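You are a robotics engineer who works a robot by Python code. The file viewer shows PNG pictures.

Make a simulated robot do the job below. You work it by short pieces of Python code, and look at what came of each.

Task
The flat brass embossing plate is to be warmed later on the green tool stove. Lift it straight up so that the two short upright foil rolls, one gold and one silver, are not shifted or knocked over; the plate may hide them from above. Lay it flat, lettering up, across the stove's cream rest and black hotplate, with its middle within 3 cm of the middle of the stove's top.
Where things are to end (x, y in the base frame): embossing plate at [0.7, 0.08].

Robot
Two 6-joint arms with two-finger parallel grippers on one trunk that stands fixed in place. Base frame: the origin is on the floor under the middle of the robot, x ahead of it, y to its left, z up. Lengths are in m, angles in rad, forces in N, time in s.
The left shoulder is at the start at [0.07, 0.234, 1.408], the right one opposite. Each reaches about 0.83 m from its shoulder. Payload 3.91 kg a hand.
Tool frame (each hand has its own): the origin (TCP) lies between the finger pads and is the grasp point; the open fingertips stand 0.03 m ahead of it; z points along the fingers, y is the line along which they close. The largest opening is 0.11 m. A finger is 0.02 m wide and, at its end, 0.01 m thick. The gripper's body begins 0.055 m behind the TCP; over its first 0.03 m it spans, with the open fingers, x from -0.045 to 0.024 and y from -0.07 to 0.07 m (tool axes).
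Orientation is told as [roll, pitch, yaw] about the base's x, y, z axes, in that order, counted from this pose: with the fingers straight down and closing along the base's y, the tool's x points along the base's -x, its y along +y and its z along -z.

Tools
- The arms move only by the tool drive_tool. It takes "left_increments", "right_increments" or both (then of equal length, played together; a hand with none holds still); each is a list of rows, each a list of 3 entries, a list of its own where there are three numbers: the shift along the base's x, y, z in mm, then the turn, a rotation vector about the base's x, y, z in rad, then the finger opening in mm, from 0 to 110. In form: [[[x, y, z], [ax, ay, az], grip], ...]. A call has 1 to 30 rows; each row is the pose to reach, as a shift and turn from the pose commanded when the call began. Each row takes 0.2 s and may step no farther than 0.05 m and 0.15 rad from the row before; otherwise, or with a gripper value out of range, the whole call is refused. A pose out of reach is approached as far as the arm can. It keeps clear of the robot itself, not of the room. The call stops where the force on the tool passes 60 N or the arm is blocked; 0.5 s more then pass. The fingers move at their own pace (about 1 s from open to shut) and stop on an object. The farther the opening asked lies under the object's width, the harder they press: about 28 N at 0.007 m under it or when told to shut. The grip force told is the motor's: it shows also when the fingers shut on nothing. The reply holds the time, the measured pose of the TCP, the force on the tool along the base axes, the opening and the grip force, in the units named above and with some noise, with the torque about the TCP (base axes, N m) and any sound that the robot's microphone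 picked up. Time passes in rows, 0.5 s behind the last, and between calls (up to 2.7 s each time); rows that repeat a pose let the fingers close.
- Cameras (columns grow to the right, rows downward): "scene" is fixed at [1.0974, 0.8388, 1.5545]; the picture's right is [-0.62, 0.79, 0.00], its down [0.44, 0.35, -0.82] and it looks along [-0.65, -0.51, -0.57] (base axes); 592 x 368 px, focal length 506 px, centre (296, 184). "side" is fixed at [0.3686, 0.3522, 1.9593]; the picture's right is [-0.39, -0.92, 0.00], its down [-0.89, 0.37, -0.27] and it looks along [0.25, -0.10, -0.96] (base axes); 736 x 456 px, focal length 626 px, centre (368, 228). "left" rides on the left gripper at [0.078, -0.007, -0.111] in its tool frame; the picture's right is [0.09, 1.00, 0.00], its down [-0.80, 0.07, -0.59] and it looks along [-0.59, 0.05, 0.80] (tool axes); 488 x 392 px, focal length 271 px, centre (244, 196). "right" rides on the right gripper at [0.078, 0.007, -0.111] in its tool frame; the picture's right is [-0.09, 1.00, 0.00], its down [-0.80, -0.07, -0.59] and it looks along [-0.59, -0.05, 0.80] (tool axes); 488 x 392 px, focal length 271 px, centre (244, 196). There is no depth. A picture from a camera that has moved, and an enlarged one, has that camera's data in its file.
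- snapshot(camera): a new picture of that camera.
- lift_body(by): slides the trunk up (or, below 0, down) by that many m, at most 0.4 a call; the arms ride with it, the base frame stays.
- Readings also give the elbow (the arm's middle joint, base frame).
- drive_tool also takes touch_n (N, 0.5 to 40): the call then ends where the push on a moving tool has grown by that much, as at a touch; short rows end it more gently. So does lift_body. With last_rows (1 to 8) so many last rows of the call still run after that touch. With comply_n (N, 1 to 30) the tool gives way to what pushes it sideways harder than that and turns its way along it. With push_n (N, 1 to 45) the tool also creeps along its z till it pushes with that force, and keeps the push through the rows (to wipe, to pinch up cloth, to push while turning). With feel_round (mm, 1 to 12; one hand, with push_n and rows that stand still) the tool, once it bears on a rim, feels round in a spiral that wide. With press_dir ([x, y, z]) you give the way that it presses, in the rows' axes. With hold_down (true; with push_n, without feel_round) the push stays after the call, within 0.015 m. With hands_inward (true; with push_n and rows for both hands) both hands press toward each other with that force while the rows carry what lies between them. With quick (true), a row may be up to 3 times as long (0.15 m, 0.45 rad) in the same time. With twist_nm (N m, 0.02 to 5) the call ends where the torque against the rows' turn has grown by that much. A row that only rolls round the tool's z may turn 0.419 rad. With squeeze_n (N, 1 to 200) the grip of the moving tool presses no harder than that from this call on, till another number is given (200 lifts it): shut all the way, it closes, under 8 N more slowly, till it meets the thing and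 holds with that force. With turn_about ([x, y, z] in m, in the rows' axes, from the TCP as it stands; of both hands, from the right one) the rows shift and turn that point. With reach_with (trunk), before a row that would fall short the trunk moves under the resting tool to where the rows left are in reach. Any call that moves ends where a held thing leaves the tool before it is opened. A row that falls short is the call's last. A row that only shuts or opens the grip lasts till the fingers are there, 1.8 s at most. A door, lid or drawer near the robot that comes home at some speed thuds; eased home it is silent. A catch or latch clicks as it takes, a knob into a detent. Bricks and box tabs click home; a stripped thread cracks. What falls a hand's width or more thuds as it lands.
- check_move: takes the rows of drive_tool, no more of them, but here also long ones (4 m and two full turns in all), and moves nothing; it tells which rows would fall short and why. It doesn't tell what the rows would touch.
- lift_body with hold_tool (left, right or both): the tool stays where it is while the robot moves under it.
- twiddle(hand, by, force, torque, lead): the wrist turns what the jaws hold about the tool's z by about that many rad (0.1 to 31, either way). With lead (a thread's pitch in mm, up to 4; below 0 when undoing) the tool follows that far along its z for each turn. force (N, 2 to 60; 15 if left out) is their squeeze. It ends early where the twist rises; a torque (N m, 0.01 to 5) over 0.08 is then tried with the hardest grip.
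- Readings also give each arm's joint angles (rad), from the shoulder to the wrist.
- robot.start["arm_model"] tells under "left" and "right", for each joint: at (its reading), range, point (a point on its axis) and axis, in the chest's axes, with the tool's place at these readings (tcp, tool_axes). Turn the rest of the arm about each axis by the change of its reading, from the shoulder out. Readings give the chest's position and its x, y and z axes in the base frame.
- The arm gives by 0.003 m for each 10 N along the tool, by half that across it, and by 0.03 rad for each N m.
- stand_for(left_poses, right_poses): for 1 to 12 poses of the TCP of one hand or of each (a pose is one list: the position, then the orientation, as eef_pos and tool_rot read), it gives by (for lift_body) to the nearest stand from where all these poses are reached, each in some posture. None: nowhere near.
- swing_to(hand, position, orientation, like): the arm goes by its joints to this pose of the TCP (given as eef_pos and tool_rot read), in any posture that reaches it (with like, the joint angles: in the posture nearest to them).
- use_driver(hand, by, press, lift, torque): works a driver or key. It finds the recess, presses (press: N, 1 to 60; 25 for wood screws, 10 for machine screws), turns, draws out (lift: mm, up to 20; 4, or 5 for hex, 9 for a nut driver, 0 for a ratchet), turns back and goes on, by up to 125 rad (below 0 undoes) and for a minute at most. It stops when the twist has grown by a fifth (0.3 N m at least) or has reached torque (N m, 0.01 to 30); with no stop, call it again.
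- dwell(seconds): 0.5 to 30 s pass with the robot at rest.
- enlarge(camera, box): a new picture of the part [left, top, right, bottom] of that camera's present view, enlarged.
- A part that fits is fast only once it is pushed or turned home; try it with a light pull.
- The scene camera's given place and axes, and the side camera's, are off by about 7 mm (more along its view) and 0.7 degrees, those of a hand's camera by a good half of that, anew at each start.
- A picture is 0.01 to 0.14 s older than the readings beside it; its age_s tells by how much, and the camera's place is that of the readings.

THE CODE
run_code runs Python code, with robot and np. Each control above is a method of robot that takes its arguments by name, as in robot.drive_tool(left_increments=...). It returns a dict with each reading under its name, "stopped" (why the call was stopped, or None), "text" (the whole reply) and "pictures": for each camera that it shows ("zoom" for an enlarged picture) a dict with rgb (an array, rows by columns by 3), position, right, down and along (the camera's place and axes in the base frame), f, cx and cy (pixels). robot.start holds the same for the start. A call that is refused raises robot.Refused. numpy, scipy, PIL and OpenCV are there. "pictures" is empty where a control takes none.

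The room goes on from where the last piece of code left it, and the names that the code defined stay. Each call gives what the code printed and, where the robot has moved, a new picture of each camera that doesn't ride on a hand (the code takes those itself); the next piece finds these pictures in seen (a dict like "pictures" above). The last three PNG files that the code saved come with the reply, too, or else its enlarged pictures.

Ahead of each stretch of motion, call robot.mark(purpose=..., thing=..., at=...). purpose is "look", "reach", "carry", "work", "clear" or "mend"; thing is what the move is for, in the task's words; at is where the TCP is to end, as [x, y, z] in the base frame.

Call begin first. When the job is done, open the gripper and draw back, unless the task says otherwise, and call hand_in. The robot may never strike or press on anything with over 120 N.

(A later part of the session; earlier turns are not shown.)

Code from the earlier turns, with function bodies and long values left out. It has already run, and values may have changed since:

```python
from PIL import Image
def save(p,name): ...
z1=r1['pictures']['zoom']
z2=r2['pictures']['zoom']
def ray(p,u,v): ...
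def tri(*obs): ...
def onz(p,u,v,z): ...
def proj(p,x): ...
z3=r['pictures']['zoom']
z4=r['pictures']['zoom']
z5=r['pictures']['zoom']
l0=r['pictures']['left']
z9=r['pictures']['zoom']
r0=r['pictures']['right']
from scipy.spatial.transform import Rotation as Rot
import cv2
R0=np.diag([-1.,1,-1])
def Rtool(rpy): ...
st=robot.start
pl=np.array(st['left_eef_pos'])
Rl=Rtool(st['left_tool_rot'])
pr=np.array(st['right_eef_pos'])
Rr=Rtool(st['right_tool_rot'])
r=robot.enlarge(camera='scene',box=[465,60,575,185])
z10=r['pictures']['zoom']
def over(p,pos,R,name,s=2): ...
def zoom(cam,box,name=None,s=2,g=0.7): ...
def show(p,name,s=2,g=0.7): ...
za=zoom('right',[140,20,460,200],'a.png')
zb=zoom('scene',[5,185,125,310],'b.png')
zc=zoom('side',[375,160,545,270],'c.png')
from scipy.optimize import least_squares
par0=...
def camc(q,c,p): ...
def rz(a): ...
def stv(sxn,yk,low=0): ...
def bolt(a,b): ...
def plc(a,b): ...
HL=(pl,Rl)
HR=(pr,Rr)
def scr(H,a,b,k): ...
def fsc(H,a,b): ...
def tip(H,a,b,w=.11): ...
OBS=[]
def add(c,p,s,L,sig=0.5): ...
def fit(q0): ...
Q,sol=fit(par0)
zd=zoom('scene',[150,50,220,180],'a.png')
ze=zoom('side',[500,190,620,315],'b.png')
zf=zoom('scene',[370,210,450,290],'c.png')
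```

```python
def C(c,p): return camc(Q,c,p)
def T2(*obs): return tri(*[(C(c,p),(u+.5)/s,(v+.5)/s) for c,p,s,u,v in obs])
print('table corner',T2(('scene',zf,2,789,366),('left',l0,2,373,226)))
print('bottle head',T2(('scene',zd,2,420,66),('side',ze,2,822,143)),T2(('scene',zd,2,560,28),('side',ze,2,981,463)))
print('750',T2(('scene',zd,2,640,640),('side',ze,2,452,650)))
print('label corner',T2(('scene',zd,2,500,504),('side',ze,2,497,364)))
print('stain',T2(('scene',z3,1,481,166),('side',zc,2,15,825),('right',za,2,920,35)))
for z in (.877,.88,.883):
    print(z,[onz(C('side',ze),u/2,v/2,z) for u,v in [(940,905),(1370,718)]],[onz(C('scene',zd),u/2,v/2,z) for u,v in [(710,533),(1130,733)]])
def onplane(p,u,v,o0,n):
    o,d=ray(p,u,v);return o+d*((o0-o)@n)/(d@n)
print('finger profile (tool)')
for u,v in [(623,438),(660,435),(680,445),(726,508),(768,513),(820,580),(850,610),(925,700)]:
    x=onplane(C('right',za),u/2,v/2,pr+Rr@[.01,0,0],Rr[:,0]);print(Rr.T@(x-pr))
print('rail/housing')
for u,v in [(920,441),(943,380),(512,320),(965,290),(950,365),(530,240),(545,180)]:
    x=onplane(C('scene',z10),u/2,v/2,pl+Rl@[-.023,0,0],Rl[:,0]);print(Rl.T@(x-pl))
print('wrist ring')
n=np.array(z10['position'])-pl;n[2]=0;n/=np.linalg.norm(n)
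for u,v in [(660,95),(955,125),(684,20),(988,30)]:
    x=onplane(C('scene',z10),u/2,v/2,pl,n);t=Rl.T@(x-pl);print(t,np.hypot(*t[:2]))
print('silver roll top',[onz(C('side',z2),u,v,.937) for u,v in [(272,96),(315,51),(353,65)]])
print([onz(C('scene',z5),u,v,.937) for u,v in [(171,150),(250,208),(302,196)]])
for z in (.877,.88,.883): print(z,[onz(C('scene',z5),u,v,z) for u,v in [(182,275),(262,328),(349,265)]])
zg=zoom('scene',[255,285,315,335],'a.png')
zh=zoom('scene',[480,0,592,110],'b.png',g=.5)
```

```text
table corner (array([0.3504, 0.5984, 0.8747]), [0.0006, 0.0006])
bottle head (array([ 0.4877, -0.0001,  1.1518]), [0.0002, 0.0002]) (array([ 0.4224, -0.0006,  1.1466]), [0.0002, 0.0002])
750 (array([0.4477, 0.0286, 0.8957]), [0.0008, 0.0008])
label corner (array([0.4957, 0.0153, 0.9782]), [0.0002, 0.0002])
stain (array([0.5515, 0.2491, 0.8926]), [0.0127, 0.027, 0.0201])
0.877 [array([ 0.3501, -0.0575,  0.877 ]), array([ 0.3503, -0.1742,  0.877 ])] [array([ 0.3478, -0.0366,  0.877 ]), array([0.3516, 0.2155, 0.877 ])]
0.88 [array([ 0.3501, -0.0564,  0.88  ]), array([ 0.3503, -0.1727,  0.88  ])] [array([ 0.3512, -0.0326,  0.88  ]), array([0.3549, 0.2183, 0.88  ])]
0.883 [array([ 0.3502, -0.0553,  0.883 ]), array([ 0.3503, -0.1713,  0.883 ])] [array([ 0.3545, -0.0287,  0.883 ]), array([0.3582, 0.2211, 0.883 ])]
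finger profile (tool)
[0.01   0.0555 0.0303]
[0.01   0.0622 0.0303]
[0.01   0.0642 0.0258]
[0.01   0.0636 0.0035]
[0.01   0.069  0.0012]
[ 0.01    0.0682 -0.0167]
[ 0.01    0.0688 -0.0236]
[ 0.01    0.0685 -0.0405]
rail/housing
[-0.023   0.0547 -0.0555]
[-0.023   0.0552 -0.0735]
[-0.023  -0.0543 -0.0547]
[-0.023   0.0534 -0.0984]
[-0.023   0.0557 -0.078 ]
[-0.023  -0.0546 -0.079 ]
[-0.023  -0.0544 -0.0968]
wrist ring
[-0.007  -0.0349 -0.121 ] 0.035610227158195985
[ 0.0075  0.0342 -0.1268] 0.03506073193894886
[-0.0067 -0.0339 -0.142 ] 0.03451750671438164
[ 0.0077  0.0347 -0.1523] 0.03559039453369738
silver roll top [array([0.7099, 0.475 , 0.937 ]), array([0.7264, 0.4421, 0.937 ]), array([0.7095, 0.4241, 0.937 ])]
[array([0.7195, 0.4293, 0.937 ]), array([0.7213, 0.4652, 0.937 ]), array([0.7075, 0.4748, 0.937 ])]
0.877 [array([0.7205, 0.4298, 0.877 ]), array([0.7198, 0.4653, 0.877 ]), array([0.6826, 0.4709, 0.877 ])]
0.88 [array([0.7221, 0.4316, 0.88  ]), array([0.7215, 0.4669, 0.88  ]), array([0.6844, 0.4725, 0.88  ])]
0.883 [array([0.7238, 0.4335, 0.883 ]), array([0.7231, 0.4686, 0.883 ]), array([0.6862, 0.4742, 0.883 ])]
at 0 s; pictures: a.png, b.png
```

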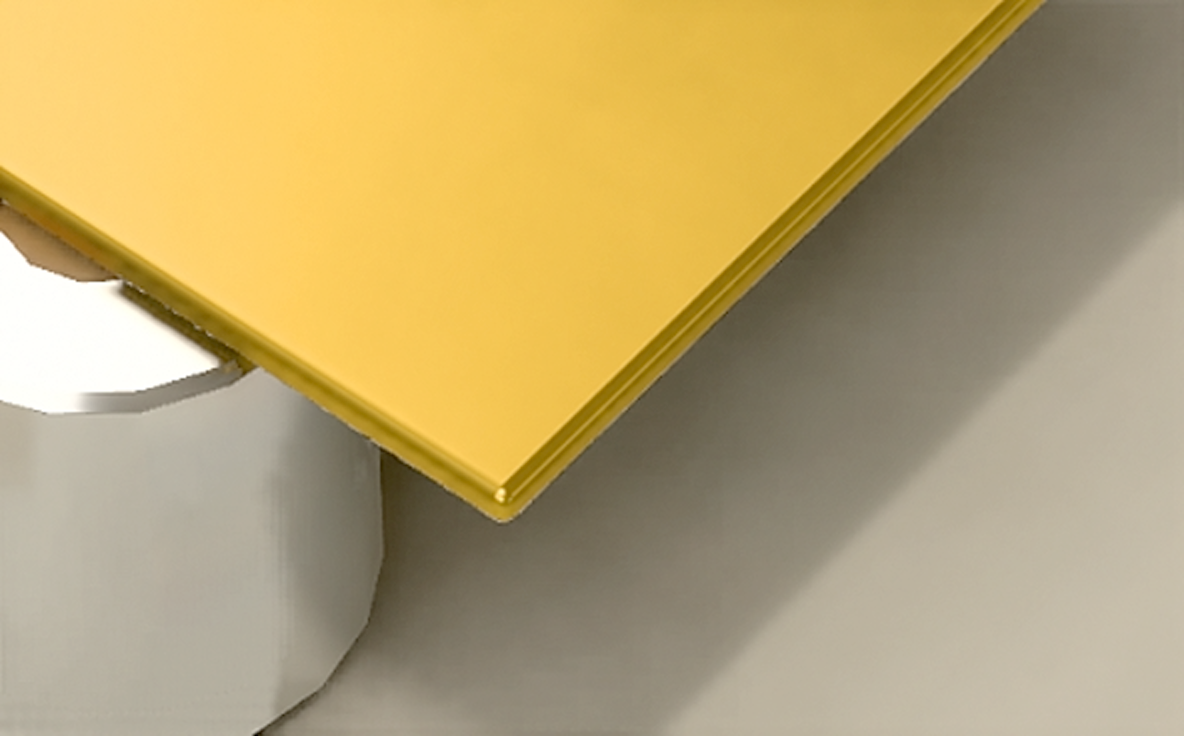

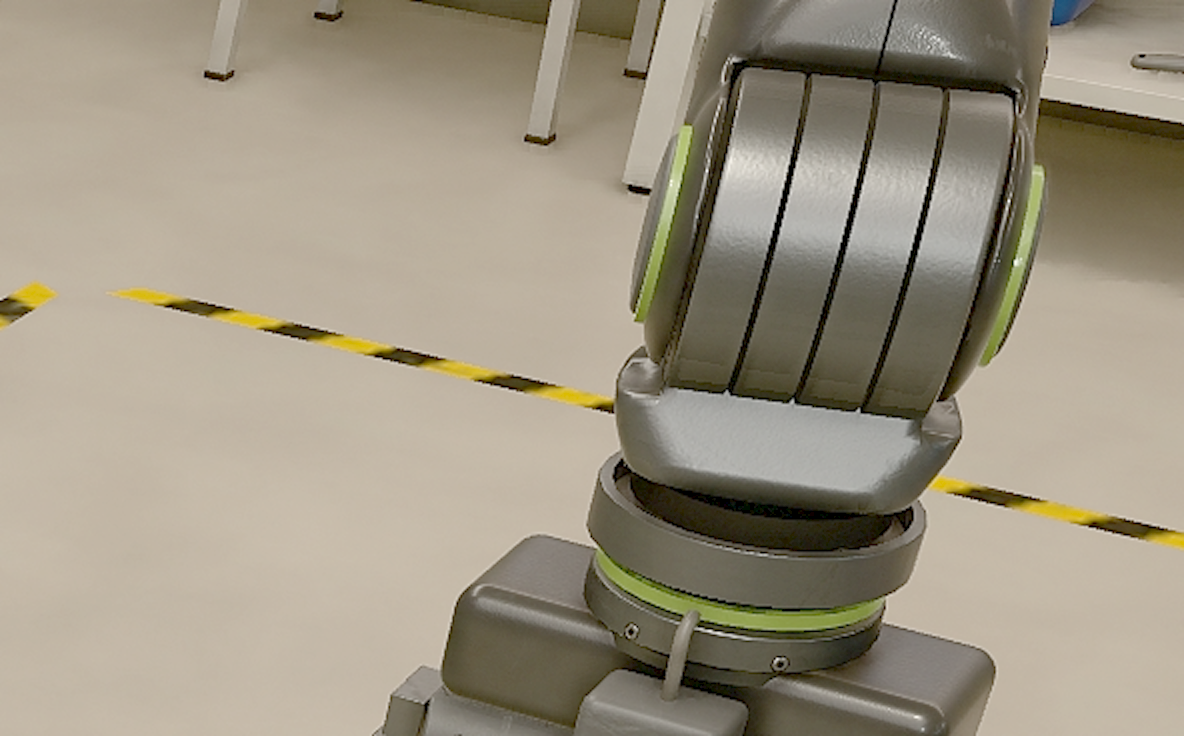

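```python
AM=st['arm_model']['left'];cp=np.array(st['chest position']);cR=np.array(st['chest axes']).T
def fk(q,M=AM):
    R=np.eye(3);t=np.zeros(3);pts=[]
    for i in range(7):
        p=np.array(M['point'][i]);a=np.array(M['axis'][i]);pts.append(cp+cR@(R@p+t))
        Ri=Rot.from_rotvec(a*(q[i]-M['at'][i])).as_matrix()
        t=t+R@(p-Ri@p);R=R@Ri
    return cp+cR@(R@np.array(M['tcp'])+t),cR@R@np.array(M['tool_axes']).T,pts
idx=[0,1,3,4,5,6];lo=np.array(AM['range'])[idx,0];hi=np.array(AM['range'])[idx,1]
def ik(p,R,q0):
    def full(x): q=np.zeros(7);q[idx]=x;return q
    def res(x):
        a,b,_=fk(full(x));return np.r_[a-p,0.3*Rot.from_matrix(b@R.T).as_rotvec()]
    s=least_squares(res,np.clip(np.array(q0)[idx],lo+1e-4,hi-1e-4),bounds=(lo,hi));return full(s.x),np.linalg.norm(s.fun)
print(fk(AM['at'])[:2])
Rg=np.array([[0,1,0],[0,0,1],[1,0,0.]]).T
rng=np.random.default_rng(0)
for name,p,yaw in [('pre',[.46,.449,.945],0),('grasp',[.545,.449,.94],0),('over',[.575,.095,.995],0),('place',[.575,.095,.969],0),('grasp15',[.545,.47,.94],-.26),('place15',[.575,.105,.969],-.26)]:
    sols=[]
    for k in range(25):
        q0=np.zeros(7);q0[idx]=rng.uniform(lo,hi)
        q,e=ik(np.array(p),rz(yaw)@Rg,q0)
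        if e<1e-3 and not any(np.abs(q-s).max()<.05 for s in sols): sols.append(q)
    print(name)
    for q in sols: print('  ',q.round(2),'elbow',fk(q)[2][3].round(3))
rv=Rot.from_matrix(Rg@R0.T).as_rotvec();print(rv)
rows=[[list((np.array(p)-pl)*1000),list(rv),40] for p in ([.44,.449,.97],[.545,.449,.94],[.545,.449,1.0],[.575,.095,1.0],[.575,.095,.969],[.50,.095,.969])]
print(robot.check_move(left_increments=rows)['text'])
```

```text
(array([0.297 , 0.6681, 1.1133]), array([[-1.    , -0.0002,  0.0013],
       [-0.0002,  1.    ,  0.0018],
       [-0.0013,  0.0018, -1.    ]]))
pre
   [-0.2   0.46  0.    1.25  0.08  0.52 -1.19] elbow [0.028 0.388 1.094]
grasp
   [ 0.04  0.43  0.    1.01 -0.01  0.53 -1.13] elbow [0.114 0.38  1.088]
over
   [ 0.02 -0.32  0.    1.33  0.05  0.22 -1.94] elbow [0.107 0.125 1.073]
place
   [ 0.05 -0.29  0.    1.21  0.08  0.32 -1.94] elbow [0.116 0.133 1.071]
grasp15
   [ 0.15  0.53  0.    0.73 -0.35  0.86 -0.79] elbow [0.152 0.41  1.11 ]
   [ 0.15  0.53  0.    0.73  2.79 -0.86  2.35] elbow [0.152 0.41  1.11 ]
place15
   [ 0.05 -0.17  0.    1.26  2.31 -0.32  2.21] elbow [0.117 0.175 1.061]
   [ 0.05 -0.17  0.    1.26 -0.84  0.32 -0.93] elbow [0.117 0.175 1.061]
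[ 1.2092 -1.2092 -1.2092]
left hand would fall short: row 1, 2, 3, 4, 5, 6 (row 1: joint 4 at its end (1 is at the shoulder); short by 0.008 m and 0.052 rad; the last pose is in reach with the trunk moved by -0.6 m; with reach_with the robot looks for a place from which the rows are in reach)
at 0 s; pictures: scene, side
```

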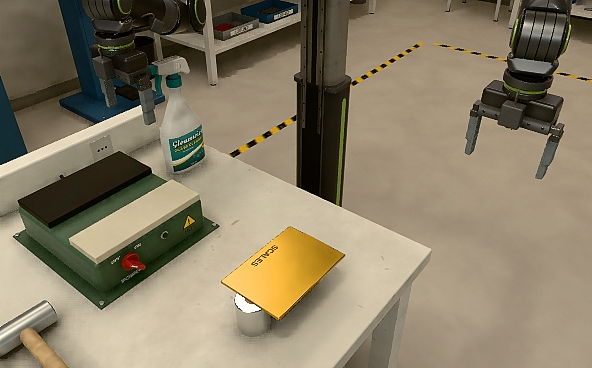

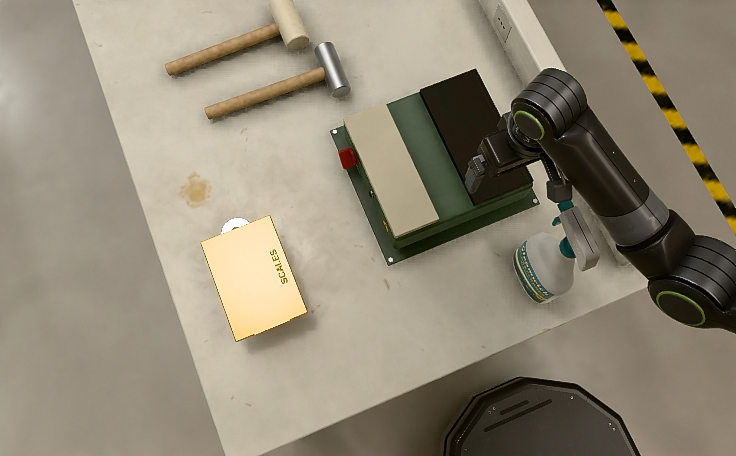

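```python
def rpy(R): return Rot.from_matrix(R@R0.T).as_euler('xyz')
og=rpy(Rg);print(og)
poses=[list(p)+list(og) for p in ([.42,.449,.985],[.545,.449,.94],[.545,.449,1.0],[.57,.095,1.0],[.57,.095,.969],[.51,.095,.969],[.6,.095,.969],[.52,.12,1.0])]
r=robot.stand_for(left_poses=poses);print(r['text'])
pt=np.array([.42,.449,.985])
qt,e=ik(pt,Rg,[-.2,.46,0,1.25,.08,.52,-1.19]);print(qt,e)
qa=np.array(AM['at'])
hull=np.array([[x,y,z] for x in(-.024,.024) for y in(-.073,.073) for z in(.03,-.1)]+[[.095,0,-.11]])
for s in np.linspace(0,1,11):
    p,R,pts=fk(qa+(qt-qa)*s);w=p+hull@R.T
    print(round(s,1),p,'low',w[:,2].min().round(3),'xmax',w[:,0].max().round(3))
```

```text
[ 1.5708  0.     -1.5708]
by: None
[-0.3573  0.5181  0.      1.4983  0.2252  0.4276 -1.2746] 3.6875630674322866e-10
0.0 [0.297  0.6681 1.1133] low 1.083 xmax 0.321
0.1 [0.3032 0.6814 1.0819] low 1.043 xmax 0.34
0.2 [0.3122 0.6872 1.0535] low 1.005 xmax 0.36
0.3 [0.3236 0.685  1.0288] low 0.971 xmax 0.38
0.4 [0.337  0.6744 1.0081] low 0.942 xmax 0.399
0.5 [0.3517 0.6556 0.9919] low 0.918 xmax 0.416
0.6 [0.3671 0.6285 0.9806] low 0.902 xmax 0.431
0.7 [0.3823 0.5937 0.9742] low 0.892 xmax 0.442
0.8 [0.3968 0.5516 0.9729] low 0.891 xmax 0.449
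0.9 [0.4096 0.5031 0.9765] low 0.897 xmax 0.452
1.0 [0.42  0.449 0.985] low 0.912 xmax 0.45
at 0 s; pictures: scene, side
```

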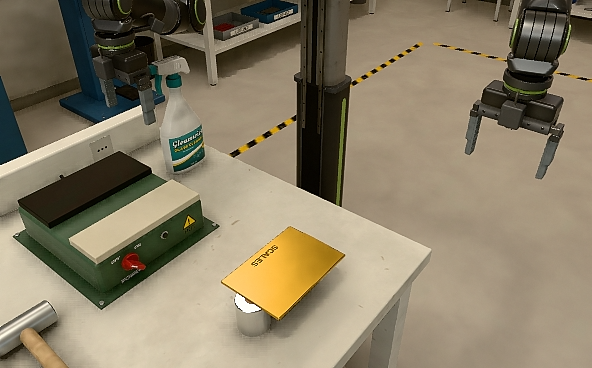

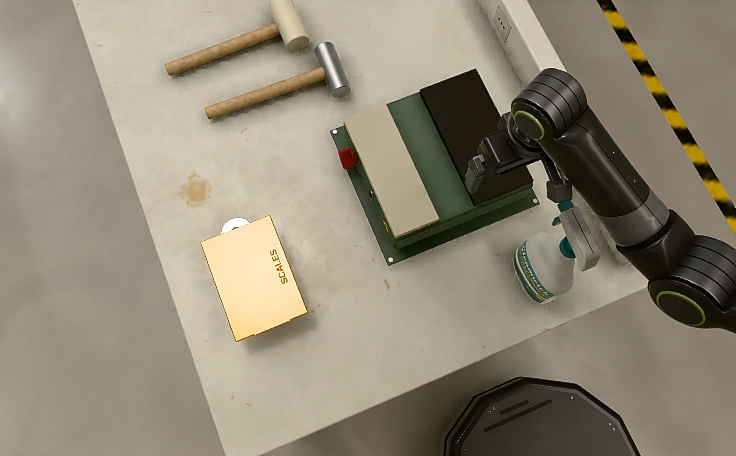

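```python
for p in poses: print(p[:3],robot.stand_for(left_poses=[p])['text'])
for yaw in (-.1,-.2,-.3):
    for p in ([.545,.47,.94],[.57,.105,1.0],[.57,.105,.969],[.51,.115,.969],[.6,.1,.969]):
        print(yaw,p,robot.stand_for(left_poses=[list(p)+list(rpy(rz(yaw)@Rg))])['text'])
```

```text
[0.42, 0.449, 0.985] by: 0.0
[0.545, 0.449, 0.94] by: -0.1
[0.545, 0.449, 1.0] by: -0.1
[0.57, 0.095, 1.0] by: -0.6
[0.57, 0.095, 0.969] by: -0.6
[0.51, 0.095, 0.969] by: -0.6
[0.6, 0.095, 0.969] by: -0.6
[0.52, 0.12, 1.0] by: -0.6
-0.1 [0.545, 0.47, 0.94] by: -0.2
-0.1 [0.57, 0.105, 1.0] by: -0.5
-0.1 [0.57, 0.105, 0.969] by: -0.5
-0.1 [0.51, 0.115, 0.969] by: -0.6
-0.1 [0.6, 0.1, 0.969] by: -0.5
-0.2 [0.545, 0.47, 0.94] by: -0.2
-0.2 [0.57, 0.105, 1.0] by: -0.5
-0.2 [0.57, 0.105, 0.969] by: -0.5
-0.2 [0.51, 0.115, 0.969] by: -0.5
-0.2 [0.6, 0.1, 0.969] by: -0.5
-0.3 [0.545, 0.47, 0.94] by: -0.2
-0.3 [0.57, 0.105, 1.0] by: 0.0
-0.3 [0.57, 0.105, 0.969] by: -0.4
-0.3 [0.51, 0.115, 0.969] by: 0.0
-0.3 [0.6, 0.1, 0.969] by: -0.1
at 0 s; pictures: scene, side
```

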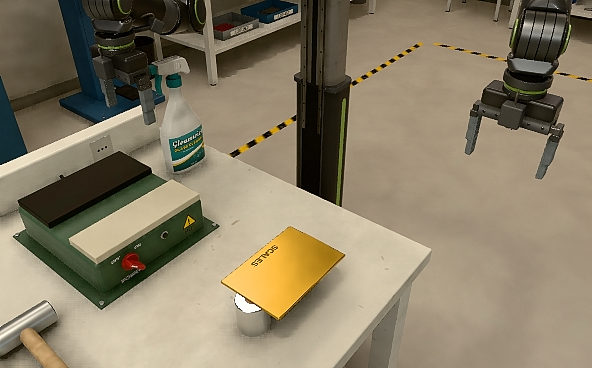

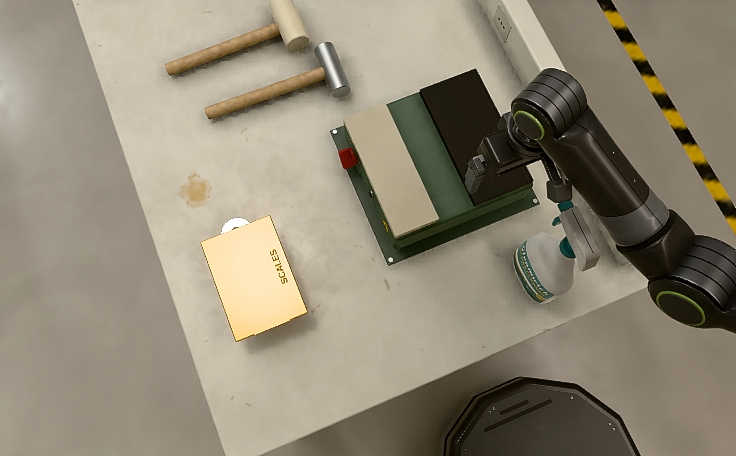

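```python
off=pl-fk(qa)[0]
def row(p,R,g,p0,Rz): return [[float(v) for v in (np.array(p)-p0)*1000],[float(v) for v in Rot.from_matrix(R@Rz.T).as_rotvec()],float(g)]
base=[]
for s in np.linspace(0,1,17)[1:]:
    p,R,_=fk(qa+(qt-qa)*s);base.append(row(p+off*(1-s),R,60,pl,R0))
print(robot.check_move(left_increments=base)['text'])
for yaw in (0,-.15,-.3):
    ext=[row(p,rz(a)@Rg,40,pl,R0) for p,a in (([.48,.449,.94],0),([.545,.449,.94],0),([.545,.449,1.0],0),([.56,.3,1.0],yaw/2),([.57,.2,1.0],yaw),([.57,.15,1.0],yaw),([.57,.1,1.0],yaw),([.57,.1,.969],yaw),([.52,.1,.969],yaw),([.6,.1,.969],yaw))]
    print(yaw,robot.check_move(left_increments=base+ext)['text'])
```

```text
left hand would fall short: row 12, 13, 14, 15, 16 (row 12: the arm can't take that pose from this posture; short by 0.026 m and 0.122 rad; another posture of the arm reaches the last pose; with reach_with the robot looks for a place from which the rows are in reach)
0 left hand would fall short: row 12, 13, 14, 15, 16, 22, 23, 24, 25, 26 (row 12: the arm can't take that pose from this posture; short by 0.026 m and 0.122 rad; the last pose is in reach with the trunk moved by -0.5 m; with reach_with the robot looks for a place from which the rows are in reach)
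-0.15 left hand would fall short: row 12, 13, 14, 15, 16, 23, 24, 25, 26 (row 12: the arm can't take that pose from this posture; short by 0.026 m and 0.122 rad; the last pose is in reach with the trunk moved by -0.45 m; with reach_with the robot looks for a place from which the rows are in reach)
-0.3 left hand would fall short: row 12, 13, 14, 15, 16, 25 (row 12: the arm can't take that pose from this posture; short by 0.026 m and 0.122 rad; another posture of the arm reaches the last pose; with reach_with the robot looks for a place from which the rows are in reach)
at 0 s; pictures: scene, side
```

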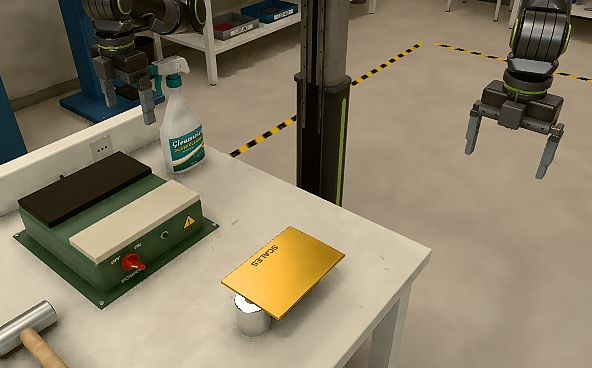

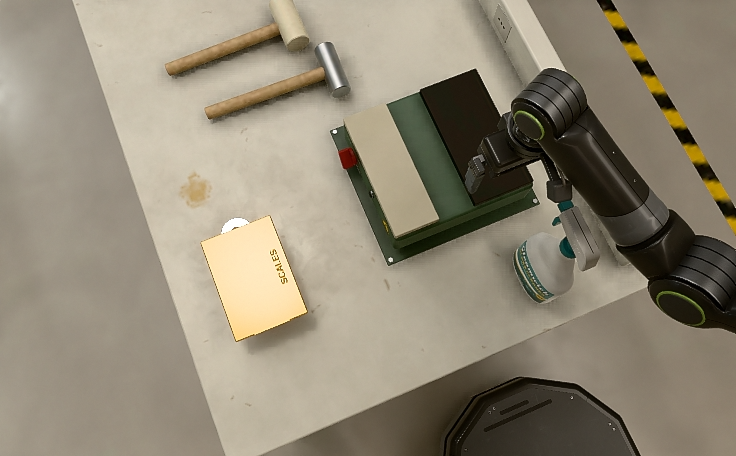

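```python
for k in (4,6,8,9,10,11):
    print(k,robot.check_move(left_increments=base[:k]+[row([.48,.449,.94],Rg,40,pl,R0)])['text'][:170])
import re
def short(ext,b=None):
    b=base if b is None else b
    t=robot.check_move(left_increments=b+ext)['text']
    m=re.search(r'row ([\d, ]+) \(',t)
    return [int(v)-len(b) for v in m.group(1).split(',') if int(v)>len(b)] if m else []
pc=np.array([Q['px'],Q['py'],.94])
for yaw in (-.2,-.25,-.3,-.35,-.4,-.5):
    d=rz(yaw)@[1,0,0];g=pc-d*.08;e=np.array([.655,.085,.969])-d*.08
    W=[([.48,.449,.94],0),(g-d*.06,yaw),(g,yaw),(g+[0,0,.06],yaw),([.56,.3,1.0],yaw),(e+[0,0,.03],yaw),(e,yaw),(e-d*.03,yaw),(e-d*.06,yaw),(e-d*.06+[0,-.03,0],yaw),(e+[.01,-.025,0],yaw)]
    print(yaw,short([row(p,rz(a)@Rg,40,pl,R0) for p,a in W]),ik(g,rz(yaw)@Rg,qt)[0].round(2),ik(e,rz(yaw)@Rg,qt)[0].round(2))
```

```text
4 left hand would fall short: row 5 (row 5: joint 4 at its end (1 is at the shoulder); short by 0.028 m and 0.157 rad; another posture of the arm reaches the last pose; wit
6 left hand would fall short: row 7 (row 7: joint 4 at its end (1 is at the shoulder); short by 0.032 m and 0.157 rad; another posture of the arm reaches the last pose; wit
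8 left hand would fall short: row 9 (row 9: joint 4 at its end (1 is at the shoulder); short by 0.042 m and 0.192 rad; another posture of the arm reaches the last pose; wit
9 left hand would fall short: row 10 (row 10: the arm can't take that pose from this posture; short by 0.137 m and 0.576 rad; another posture of the arm reaches the last po
10 left hand would fall short: row 11 (row 11: the arm can't take that pose from this posture; short by 0.157 m and 0.611 rad; another posture of the arm reaches the last po
11 left hand would fall short: row 12 (row 12: the arm can't take that pose from this posture; short by 0.182 m and 0.663 rad; another posture of the arm reaches the last po
-0.2 [6, 8, 9, 10, 11] [ 0.09  0.51  0.    0.84 -0.29  0.76 -0.84] [ 0.05 -0.2   0.    1.25 -0.65  0.29 -1.15]
-0.25 [10, 11] [ 0.13  0.53  0.    0.77 -0.34  0.84 -0.8 ] [ 0.06 -0.17  0.    1.25 -0.8   0.31 -0.97]
-0.3 [10, 11] [ 0.16  0.54  0.    0.69 -0.38  0.92 -0.76] [ 0.07 -0.14  0.    1.25 -0.92  0.34 -0.83]
-0.35 [] [ 0.21  0.56  0.    0.59 -0.43  1.02 -0.74] [ 0.08 -0.11  0.    1.25 -1.01  0.38 -0.72]
-0.4 [] [ 0.27  0.57  0.    0.46 -0.47  1.12 -0.74] [ 0.09 -0.08  0.    1.24 -1.07  0.43 -0.63]
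-0.5 [3] [ 0.44  0.59  0.    0.12 -0.57  1.36 -0.77] [ 0.12 -0.02  0.    1.21 -1.13  0.52 -0.52]
at 0 s; pictures: scene, side
```

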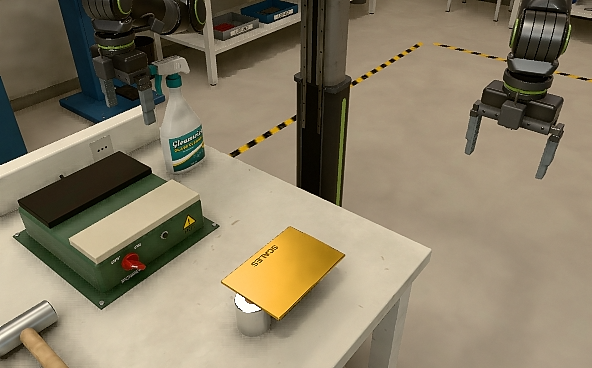

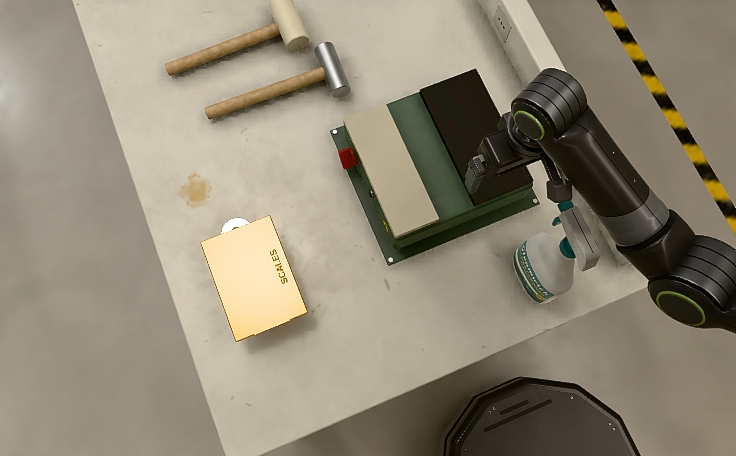

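```python
YAW=-.3;RG=rz(YAW)@Rg;d=rz(YAW)@[1,0,0];g=pc-d*.08
for z in (.985,1.0):
    pt=g-d*.11;pt[2]=z
    qt2,e=ik(pt,RG,qt);print(pt,qt2,e)
    for s in np.linspace(0,1,11):
        p,R,pts=fk(qa+(qt2-qa)*s);w=p+hull@R.T
        print(round(s,1),p,'low',w[:,2].min().round(3),'xmax',w[:,0].max().round(3))
```

```text
[0.4363 0.5054 0.985 ] [-0.2065  0.6992  0.      1.1392 -0.1954  0.819  -0.7406] 9.714082968759875e-10
0.0 [0.297  0.6681 1.1133] low 1.083 xmax 0.321
0.1 [0.316  0.7049 1.0955] low 1.051 xmax 0.351
0.2 [0.3349 0.7328 1.0831] low 1.025 xmax 0.377
0.3 [0.3529 0.7496 1.0742] low 1.006 xmax 0.401
0.4 [0.3701 0.7536 1.0667] low 0.991 xmax 0.422
0.5 [0.3864 0.744  1.0589] low 0.979 xmax 0.439
0.6 [0.4015 0.7205 1.0492] low 0.967 xmax 0.453
0.7 [0.4151 0.6836 1.0368] low 0.955 xmax 0.463
0.8 [0.4263 0.6342 1.0216] low 0.942 xmax 0.468
0.9 [0.4338 0.5741 1.004 ] low 0.927 xmax 0.472
1.0 [0.4363 0.5054 0.985 ] low 0.912 xmax 0.472
[0.4363 0.5054 1.    ] [-0.2336  0.7263  0.      1.2079 -0.173   0.7753 -0.7302] 3.527056080447537e-10
0.0 [0.297  0.6681 1.1133] low 1.083 xmax 0.321
0.1 [0.3154 0.7022 1.0952] low 1.051 xmax 0.35
0.2 [0.3342 0.7275 1.0824] low 1.026 xmax 0.377
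0.3 [0.3528 0.7422 1.0735] low 1.006 xmax 0.402
0.4 [0.3708 0.7448 1.0666] low 0.992 xmax 0.424
0.5 [0.3878 0.7346 1.0601] low 0.98 xmax 0.442
0.6 [0.4034 0.7112 1.0525] low 0.97 xmax 0.456
0.7 [0.4169 0.6753 1.0429] low 0.961 xmax 0.466
0.8 [0.4276 0.6279 1.0308] low 0.95 xmax 0.47
0.9 [0.4345 0.5706 1.0163] low 0.939 xmax 0.473
1.0 [0.4363 0.5054 1.    ] low 0.927 xmax 0.472
at 0 s; pictures: none, as the robot has not moved
```

```python
pt=g-d*.11;pt[2]=.985
qt2,e=ik(pt,RG,qt)
robot.mark(purpose='reach',thing='embossing plate',at=[float(v) for v in pt])
r=robot.swing_to(hand='left',position=[float(v) for v in pt],orientation=[float(v) for v in rpy(RG)],like=[float(v) for v in qt2])
print(r['text'])
s1=robot.snapshot(camera='left');l1=s1['pictures']['left'];show(l1,'a.png');print(s1['text'])
```

```text
time: 4.3
left_eef_pos: [0.4359, 0.5056, 0.9848]
left_tool_rot: [1.57, -0.005, -1.873]
left_force: [-0.2, 0.1, -0.3]
left_wrist_torque: [-0.03, 0.02, -0.02]
left_width: 0.1101
left_grasp_force: 0.2
left_joint angles: [-0.225, 0.703, 0.0, 1.166, -0.185, 0.81, -0.745]
left_elbow: [0.0272, 0.4611, 1.1402]
right_eef_pos: [0.5867, 0.0329, 1.1139]
right_tool_rot: [-0.002, 0.001, 0.0]
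right_force: [-0.1, -0.8, -0.9]
right_wrist_torque: [0.0, 0.01, 0.01]
right_width: 0.1098
right_grasp_force: 0.1
right_joint angles: [0.913, -0.353, 0.0, 1.11, -0.145, -1.99, 0.41]
right_elbow: [0.334, -0.0797, 1.2045]
trunk travel left (down, up): [-0.9, 0.04]
chest position: [0.0044, 0.0041, 1.4043]
chest axes: [[1.0, 0.0, -0.0032], [0.0, 1.0, -0.0025], [0.0032, 0.0025, 1.0]]
taken
at 4 s; pictures: scene, side, a.png
```

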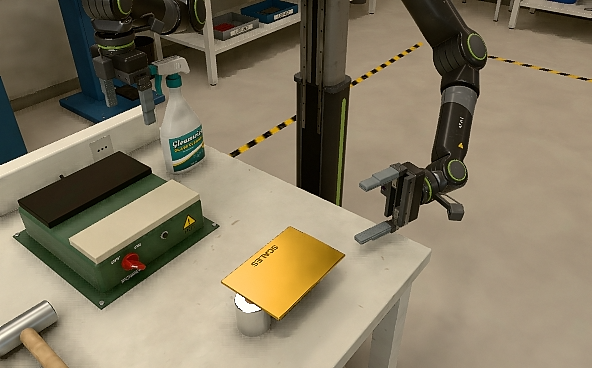

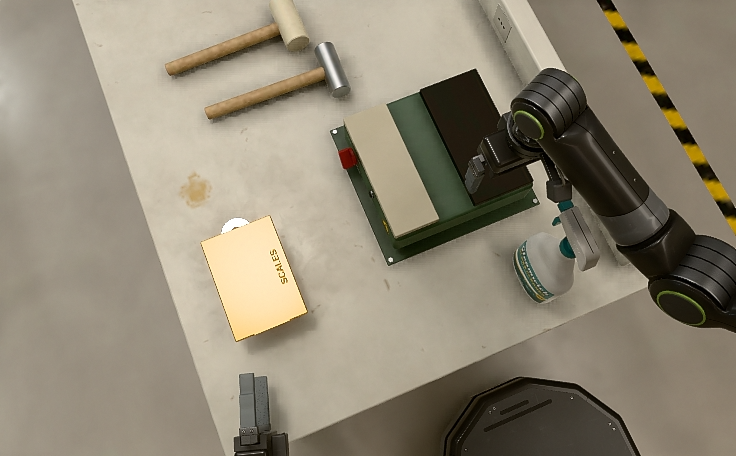

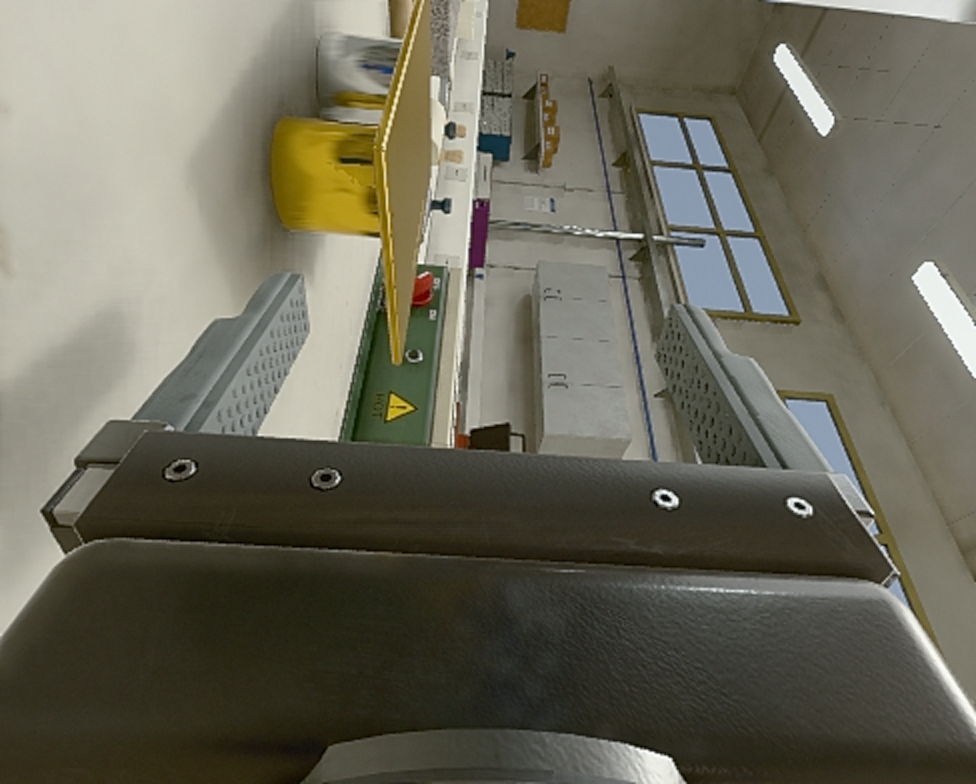

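```python
p1=np.array(r['left_eef_pos']);R1=Rtool(r['left_tool_rot'])
zi=zoom('left',[110,0,270,190],'a.png',s=3,g=.9)
zj=zoom('scene',[345,150,475,255],'b.png')
zk=zoom('side',[205,365,315,456],'c.png')
```

```text
at 4 s; pictures: a.png, b.png, c.png
```

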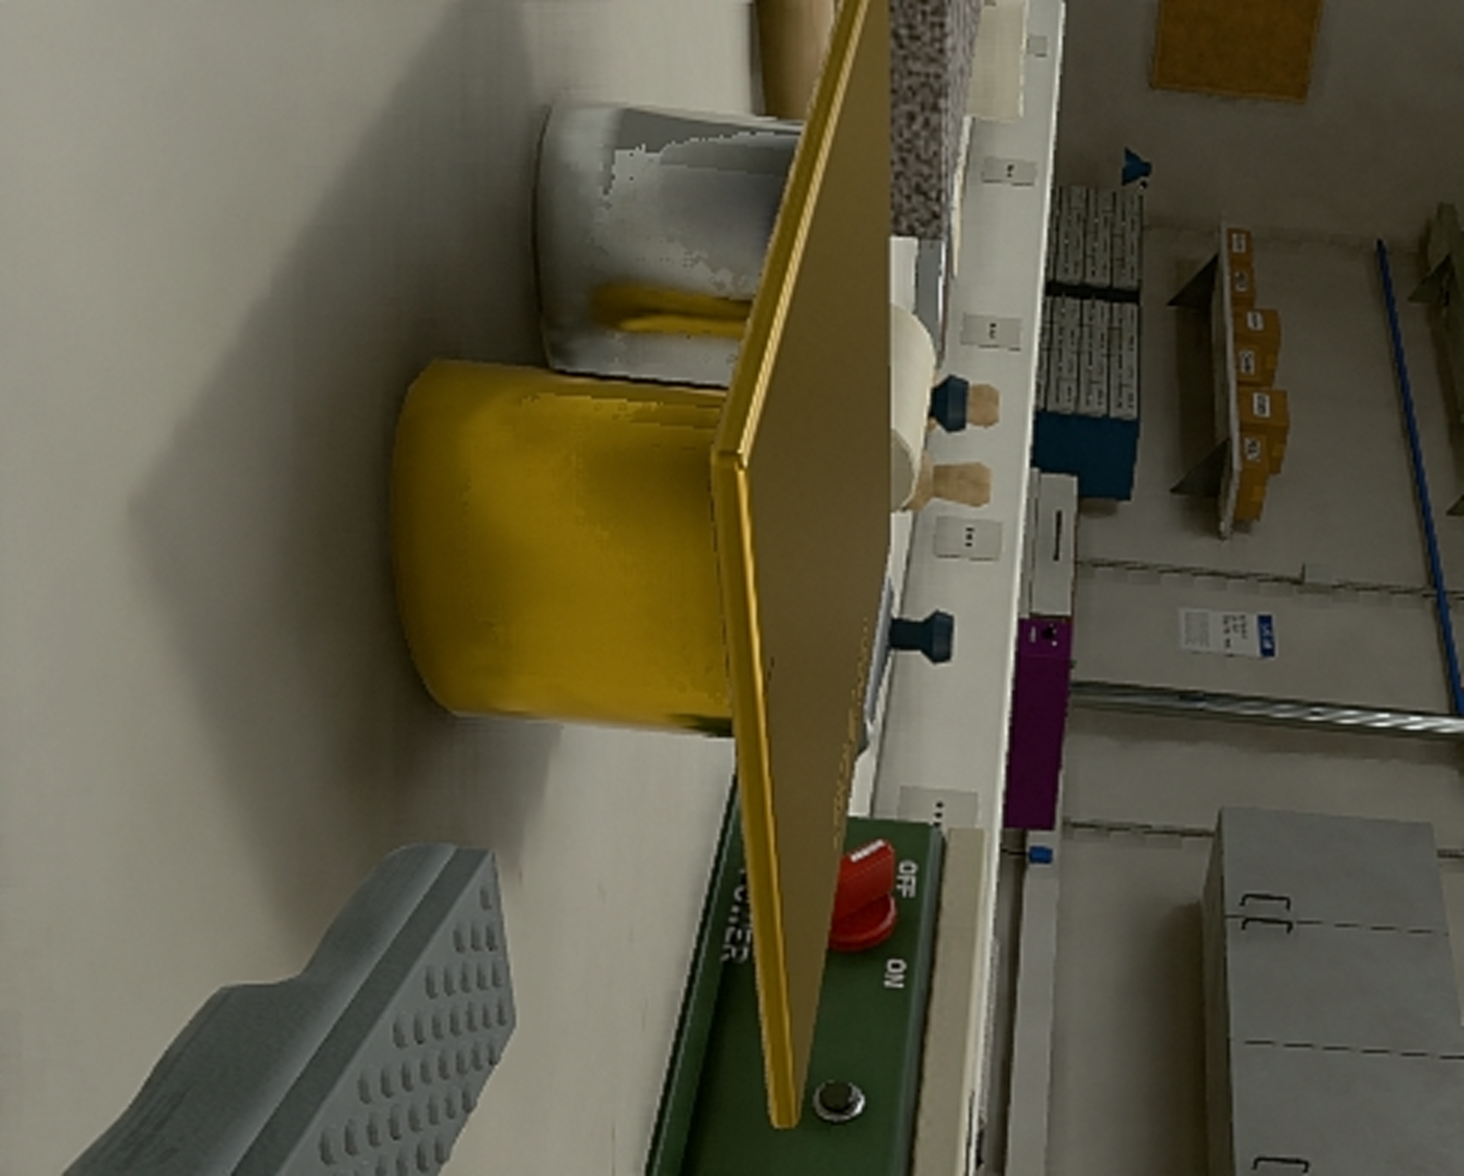

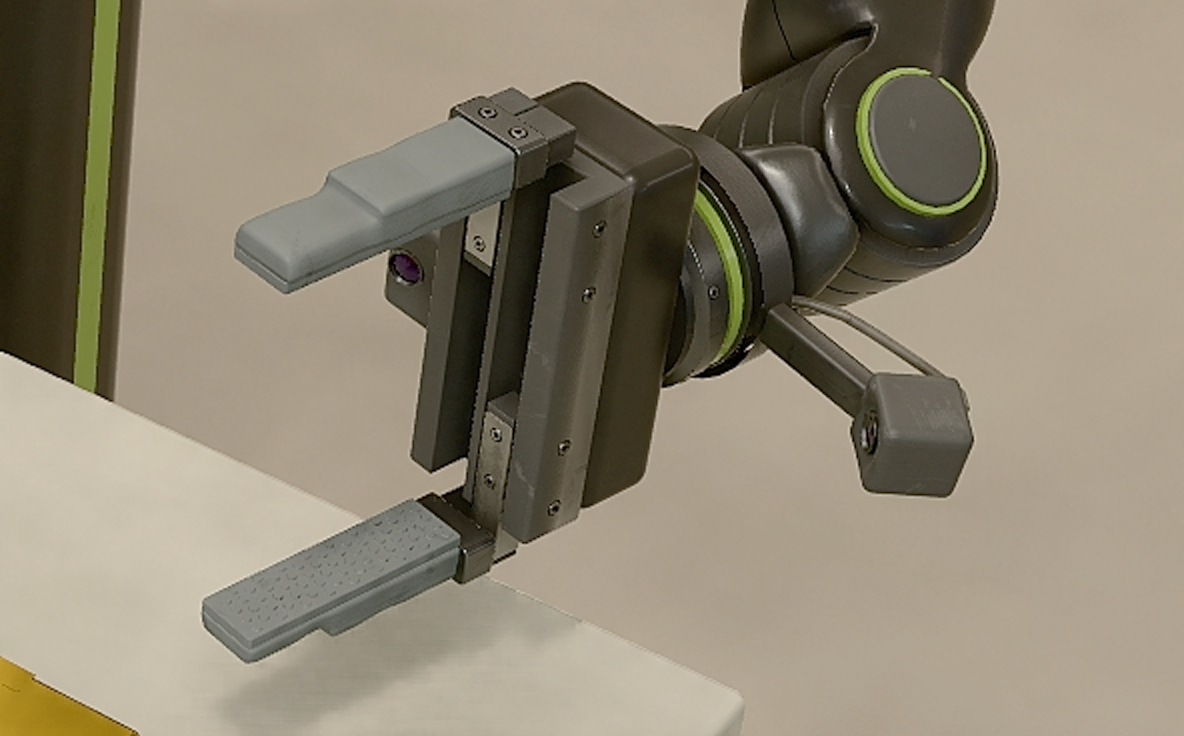

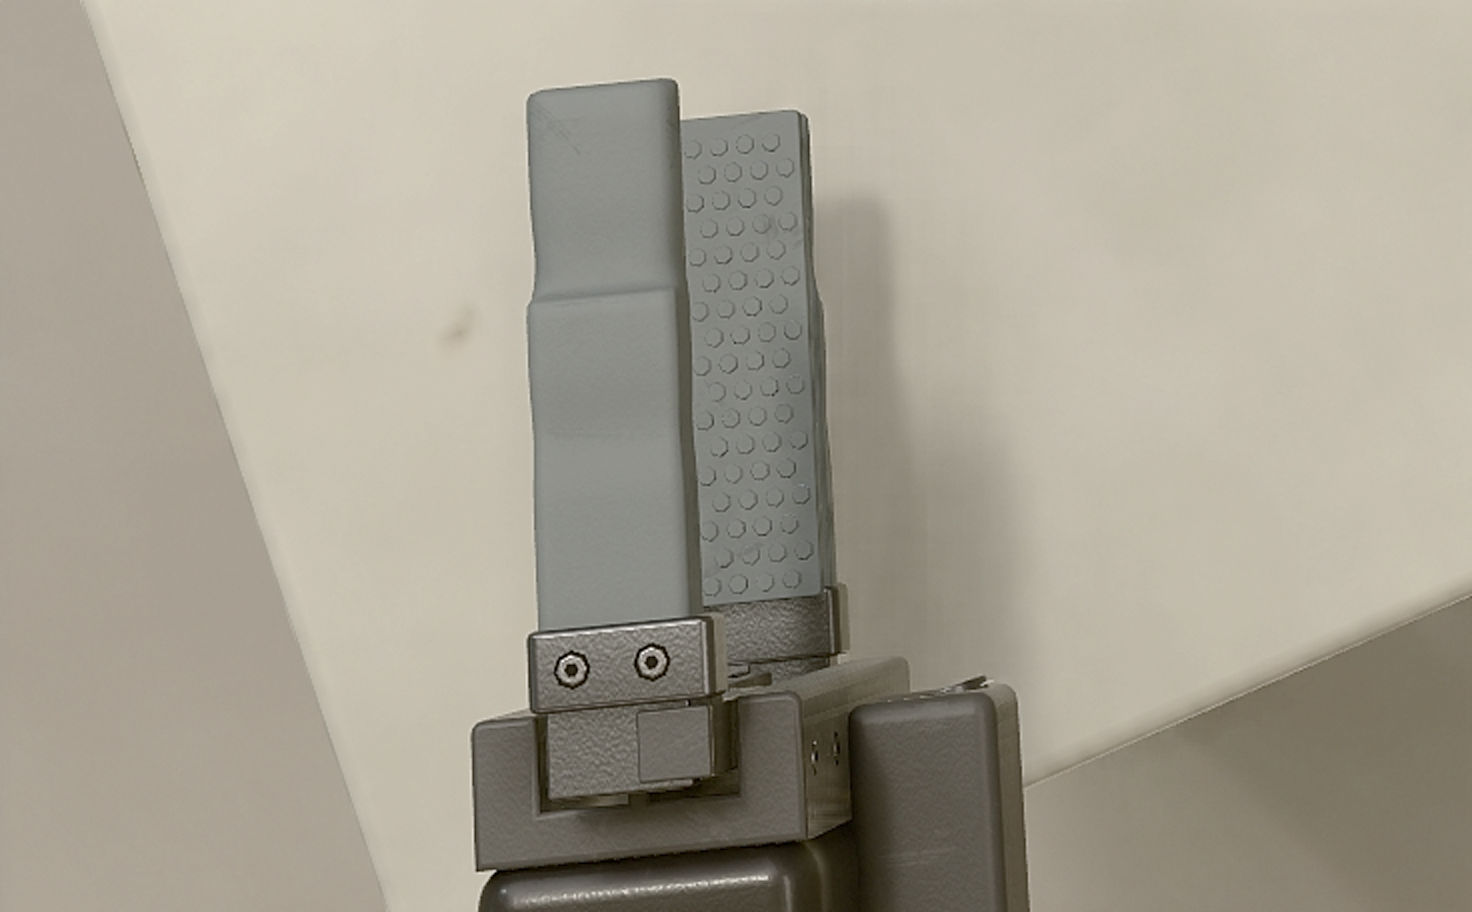

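```python
H1=(p1,R1)
def plm(a,b,dz): return lambda q: plc(a,b)(q)+[0,0,dz]
add('left',zi,3,[(plm(-1,1,-.001),729,458),(plm(-1,-1,-.001),784,1128),(plm(1,-1,.001),888,540),(tip(H1,1,-1),494,851),(tip(H1,-1,-1),515,1027),(stv(1,'c1'),982,828),(stv(1,'c1',1),948,828)],.6)
add('scene',zj,2,[(scr(H1,1,1,'y2'),599,228),(scr(H1,1,1,'y1'),589,294),(scr(H1,1,-1,'y1'),564,446),(scr(H1,1,-1,'y2'),554,508),(fsc(H1,-1,1),487,112),(fsc(H1,1,1),518,132),(tip(H1,1,1),287,294),(tip(H1,-1,1),234,255),(tip(H1,-1,-1),202,600),(tip(H1,1,-1),252,641)])
add('side',zk,2,[(fsc(H1,1,1),571,669),(fsc(H1,-1,1),651,661),(tip(H1,-1,-1),799,110),(scr(H1,-1,1,'y2'),815,756),(scr(H1,-1,1,'y1'),837,748)])
Q,sol=fit(Q)
cl=C('left',zi)
def circle(P):
    P=np.array(P)[:,:2];s=least_squares(lambda x:np.linalg.norm(P-x[:2],axis=1)-x[2],[*P.mean(0)+[.02,-.01],.026]);return s.x
for z in (.877,.879,.881):
    G=[onz(cl,u/3,v/3,z) for u,v in [(436,360),(408,392),(394,450),(390,520),(397,600),(420,675),(452,712)]]
    Sv=[onz(cl,u/3,v/3,z) for u,v in [(555,103),(541,135),(534,200),(534,260),(540,330),(552,368)]]
    print(z,'gold',circle(G),G[0],G[-1],'silver',circle(Sv),Sv[0],Sv[-1])
print('stain',T2(('scene',zf,2,378,543),('side',zk,2,458,327)))
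print('corner z',[onplane(cl,u/3,v/3,plc(-1,b)(Q),d) for u,v,b in [(712,458,1),(746,458,1),(770,1120,-1),(798,1120,-1)]])
print('finger',[R1.T@(onplane(cl,u/3,v/3,p1+R1@[.01,0,0],R1[:,0])-p1) for u,v in [(494,851),(400,848),(365,880),(298,976),(222,988),(130,1108),(62,1174)]])
print('rest',[onplane(cl,u/3,v/3,stv(1,'c1')(Q),np.array([0,1,0])) for u,v in [(948,830),(982,830),(918,1170),(962,1170)]])
```

```text
rms 0.8878589945867594 max 5.7776159591645
xs 0.0236±0.0003; y1 0.0248±0.0002; y2 0.0455±0.0003; zs -0.0633±0.0004; xf 0.0055±0.0003; yf 0.0709±0.0005; zf -0.0480±0.0005; sx 0.6996±0.0005; sy 0.0796±0.0008; syaw -0.0020±0.0018; sz 0.9675±0.0007; sh 0.0129±0.0007; hl 0.1141±0.0003; c1 0.1288±0.0007; c0 0.0503±0.0007; b1 -0.0163±0.0006; b0 -0.1235±0.0007; bx 0.1319±0.0004; by 0.1416±0.0005; bz 0.8864±0.0010; px 0.6185±0.0005; py 0.4493±0.0004; pyaw -0.0007±0.0029; pz 0.9427±0.0004; pl 0.0889±0.0003; pw 0.0615±0.0003; scene0 0.0065±0.0022; scene1 0.0035±0.0023; scene2 0.0092±0.0009; scene3 -0.0126±0.0026; scene4 0.0026±0.0023; scene5 -0.0021±0.0008; side0 0.0019±0.0024; side1 0.0026±0.0021; side2 -0.0046±0.0011; side3 -0.0039±0.0023; side4 0.0007±0.0024; side5 -0.0021±0.0011; left0 -0.0003±0.0003; left1 0.0009±0.0004; left2 -0.0081±0.0006; left3 -0.0053±0.0021; left4 -0.0027±0.0021; left5 0.0010±0.0026; right0 -0.0022±0.0003; right1 -0.0037±0.0004; right2 0.0002±0.0006; right3 0.0036±0.0029; right4 0.0007±0.0024; right5 0.0016±0.0022
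0.877 gold [0.6067 0.445  0.0281] [0.6199 0.4699 0.877 ] [0.5896 0.4225 0.877 ] silver [0.7097 0.4449 0.0275] [0.7165 0.4719 0.877 ] [0.6848 0.4351 0.877 ]
0.879 gold [0.6015 0.4485 0.0275] [0.6144 0.4729 0.879 ] [0.5847 0.4265 0.879 ] silver [0.7024 0.4484 0.027 ] [0.709  0.4748 0.879 ] [0.678  0.4388 0.879 ]
0.881 gold [0.5963 0.452  0.0269] [0.6089 0.4759 0.881 ] [0.5798 0.4304 0.881 ] silver [0.6951 0.4519 0.0264] [0.7016 0.4778 0.881 ] [0.6712 0.4425 0.881 ]
stain (array([0.4553, 0.5578, 0.88  ]), [0.0, 0.0])
corner z [array([0.5296, 0.5108, 0.9396]), array([0.5297, 0.5111, 0.9435]), array([0.5297, 0.3885, 0.9391]), array([0.5298, 0.3889, 0.944 ])]
finger [array([ 0.01  , -0.0566,  0.0286]), array([ 0.01  , -0.0652,  0.0277]), array([ 0.01  , -0.0661,  0.0206]), array([ 0.01  , -0.0656,  0.0025]), array([ 0.01  , -0.0707, -0.0003]), array([ 0.01  , -0.0702, -0.0181]), array([ 0.01  , -0.0711, -0.0265])]
rest [array([0.8131, 0.2082, 0.9556]), array([0.8146, 0.2082, 0.9678]), array([0.658 , 0.2082, 0.9571]), array([0.6593, 0.2082, 0.9706])]
at 4 s; pictures: none, as the robot has not moved
```

```python
pc=np.array([Q['px'],Q['py'],.9415])
cmd=pt.copy();cmdR=RG.copy()
def sm(t): return t*t*(3-2*t)
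def go(W,check=False,**kw):
    global cmd,cmdR
    rows=[row(p,R,g_,cmd,cmdR) for p,R,g_ in W]
    if check: return robot.check_move(left_increments=rows)['text']
    r=robot.drive_tool(left_increments=rows,**kw)
    if r['stopped']: cmd=np.array(r['left_eef_pos']);cmdR=Rtool(r['left_tool_rot'])
    else: cmd=np.array(W[-1][0]);cmdR=W[-1][1]
    print('stopped:',r['stopped']);print('\n'.join(l for l in r['text'].split('\n') if not l.startswith(('right_','chest axes','trunk'))))
    return r
pre=pc-d*.14;pre[2]=.952
W=[(cmd+(pre-cmd)*sm(t),RG,36) for t in np.linspace(0,1,8)[1:]]
print(go(W+[(pc-d*.082,RG,36)],check=True))
robot.mark(purpose='reach',thing='embossing plate',at=[float(v) for v in pc-d*.082])
r=go(W)
p2=np.array(r['left_eef_pos']);R2=Rtool(r['left_tool_rot'])
l2=robot.snapshot(camera='left')['pictures']['left'];show(l2,'a.png')
zl=zoom('left',[120,0,320,220],'b.png',s=3,g=.8)
```

```text
every row is in reach
stopped: None
time: 5.9
left_eef_pos: [0.4845, 0.4922, 0.9524]
left_tool_rot: [1.577, 0.001, -1.873]
left_force: [1.1, -0.3, -0.1]
left_wrist_torque: [-0.03, -0.02, -0.03]
left_width: 0.036
left_grasp_force: 0.0
left_joint angles: [-0.04, 0.609, 0.0, 0.93, -0.298, 0.881, -0.752]
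left_elbow: [0.0869, 0.4349, 1.1165]
left joints allow a turn about the tool's z of: [2.269, -3.665]
chest position: [0.0054, 0.0031, 1.4046]
at 6 s; pictures: scene, side, a.png, b.png
```

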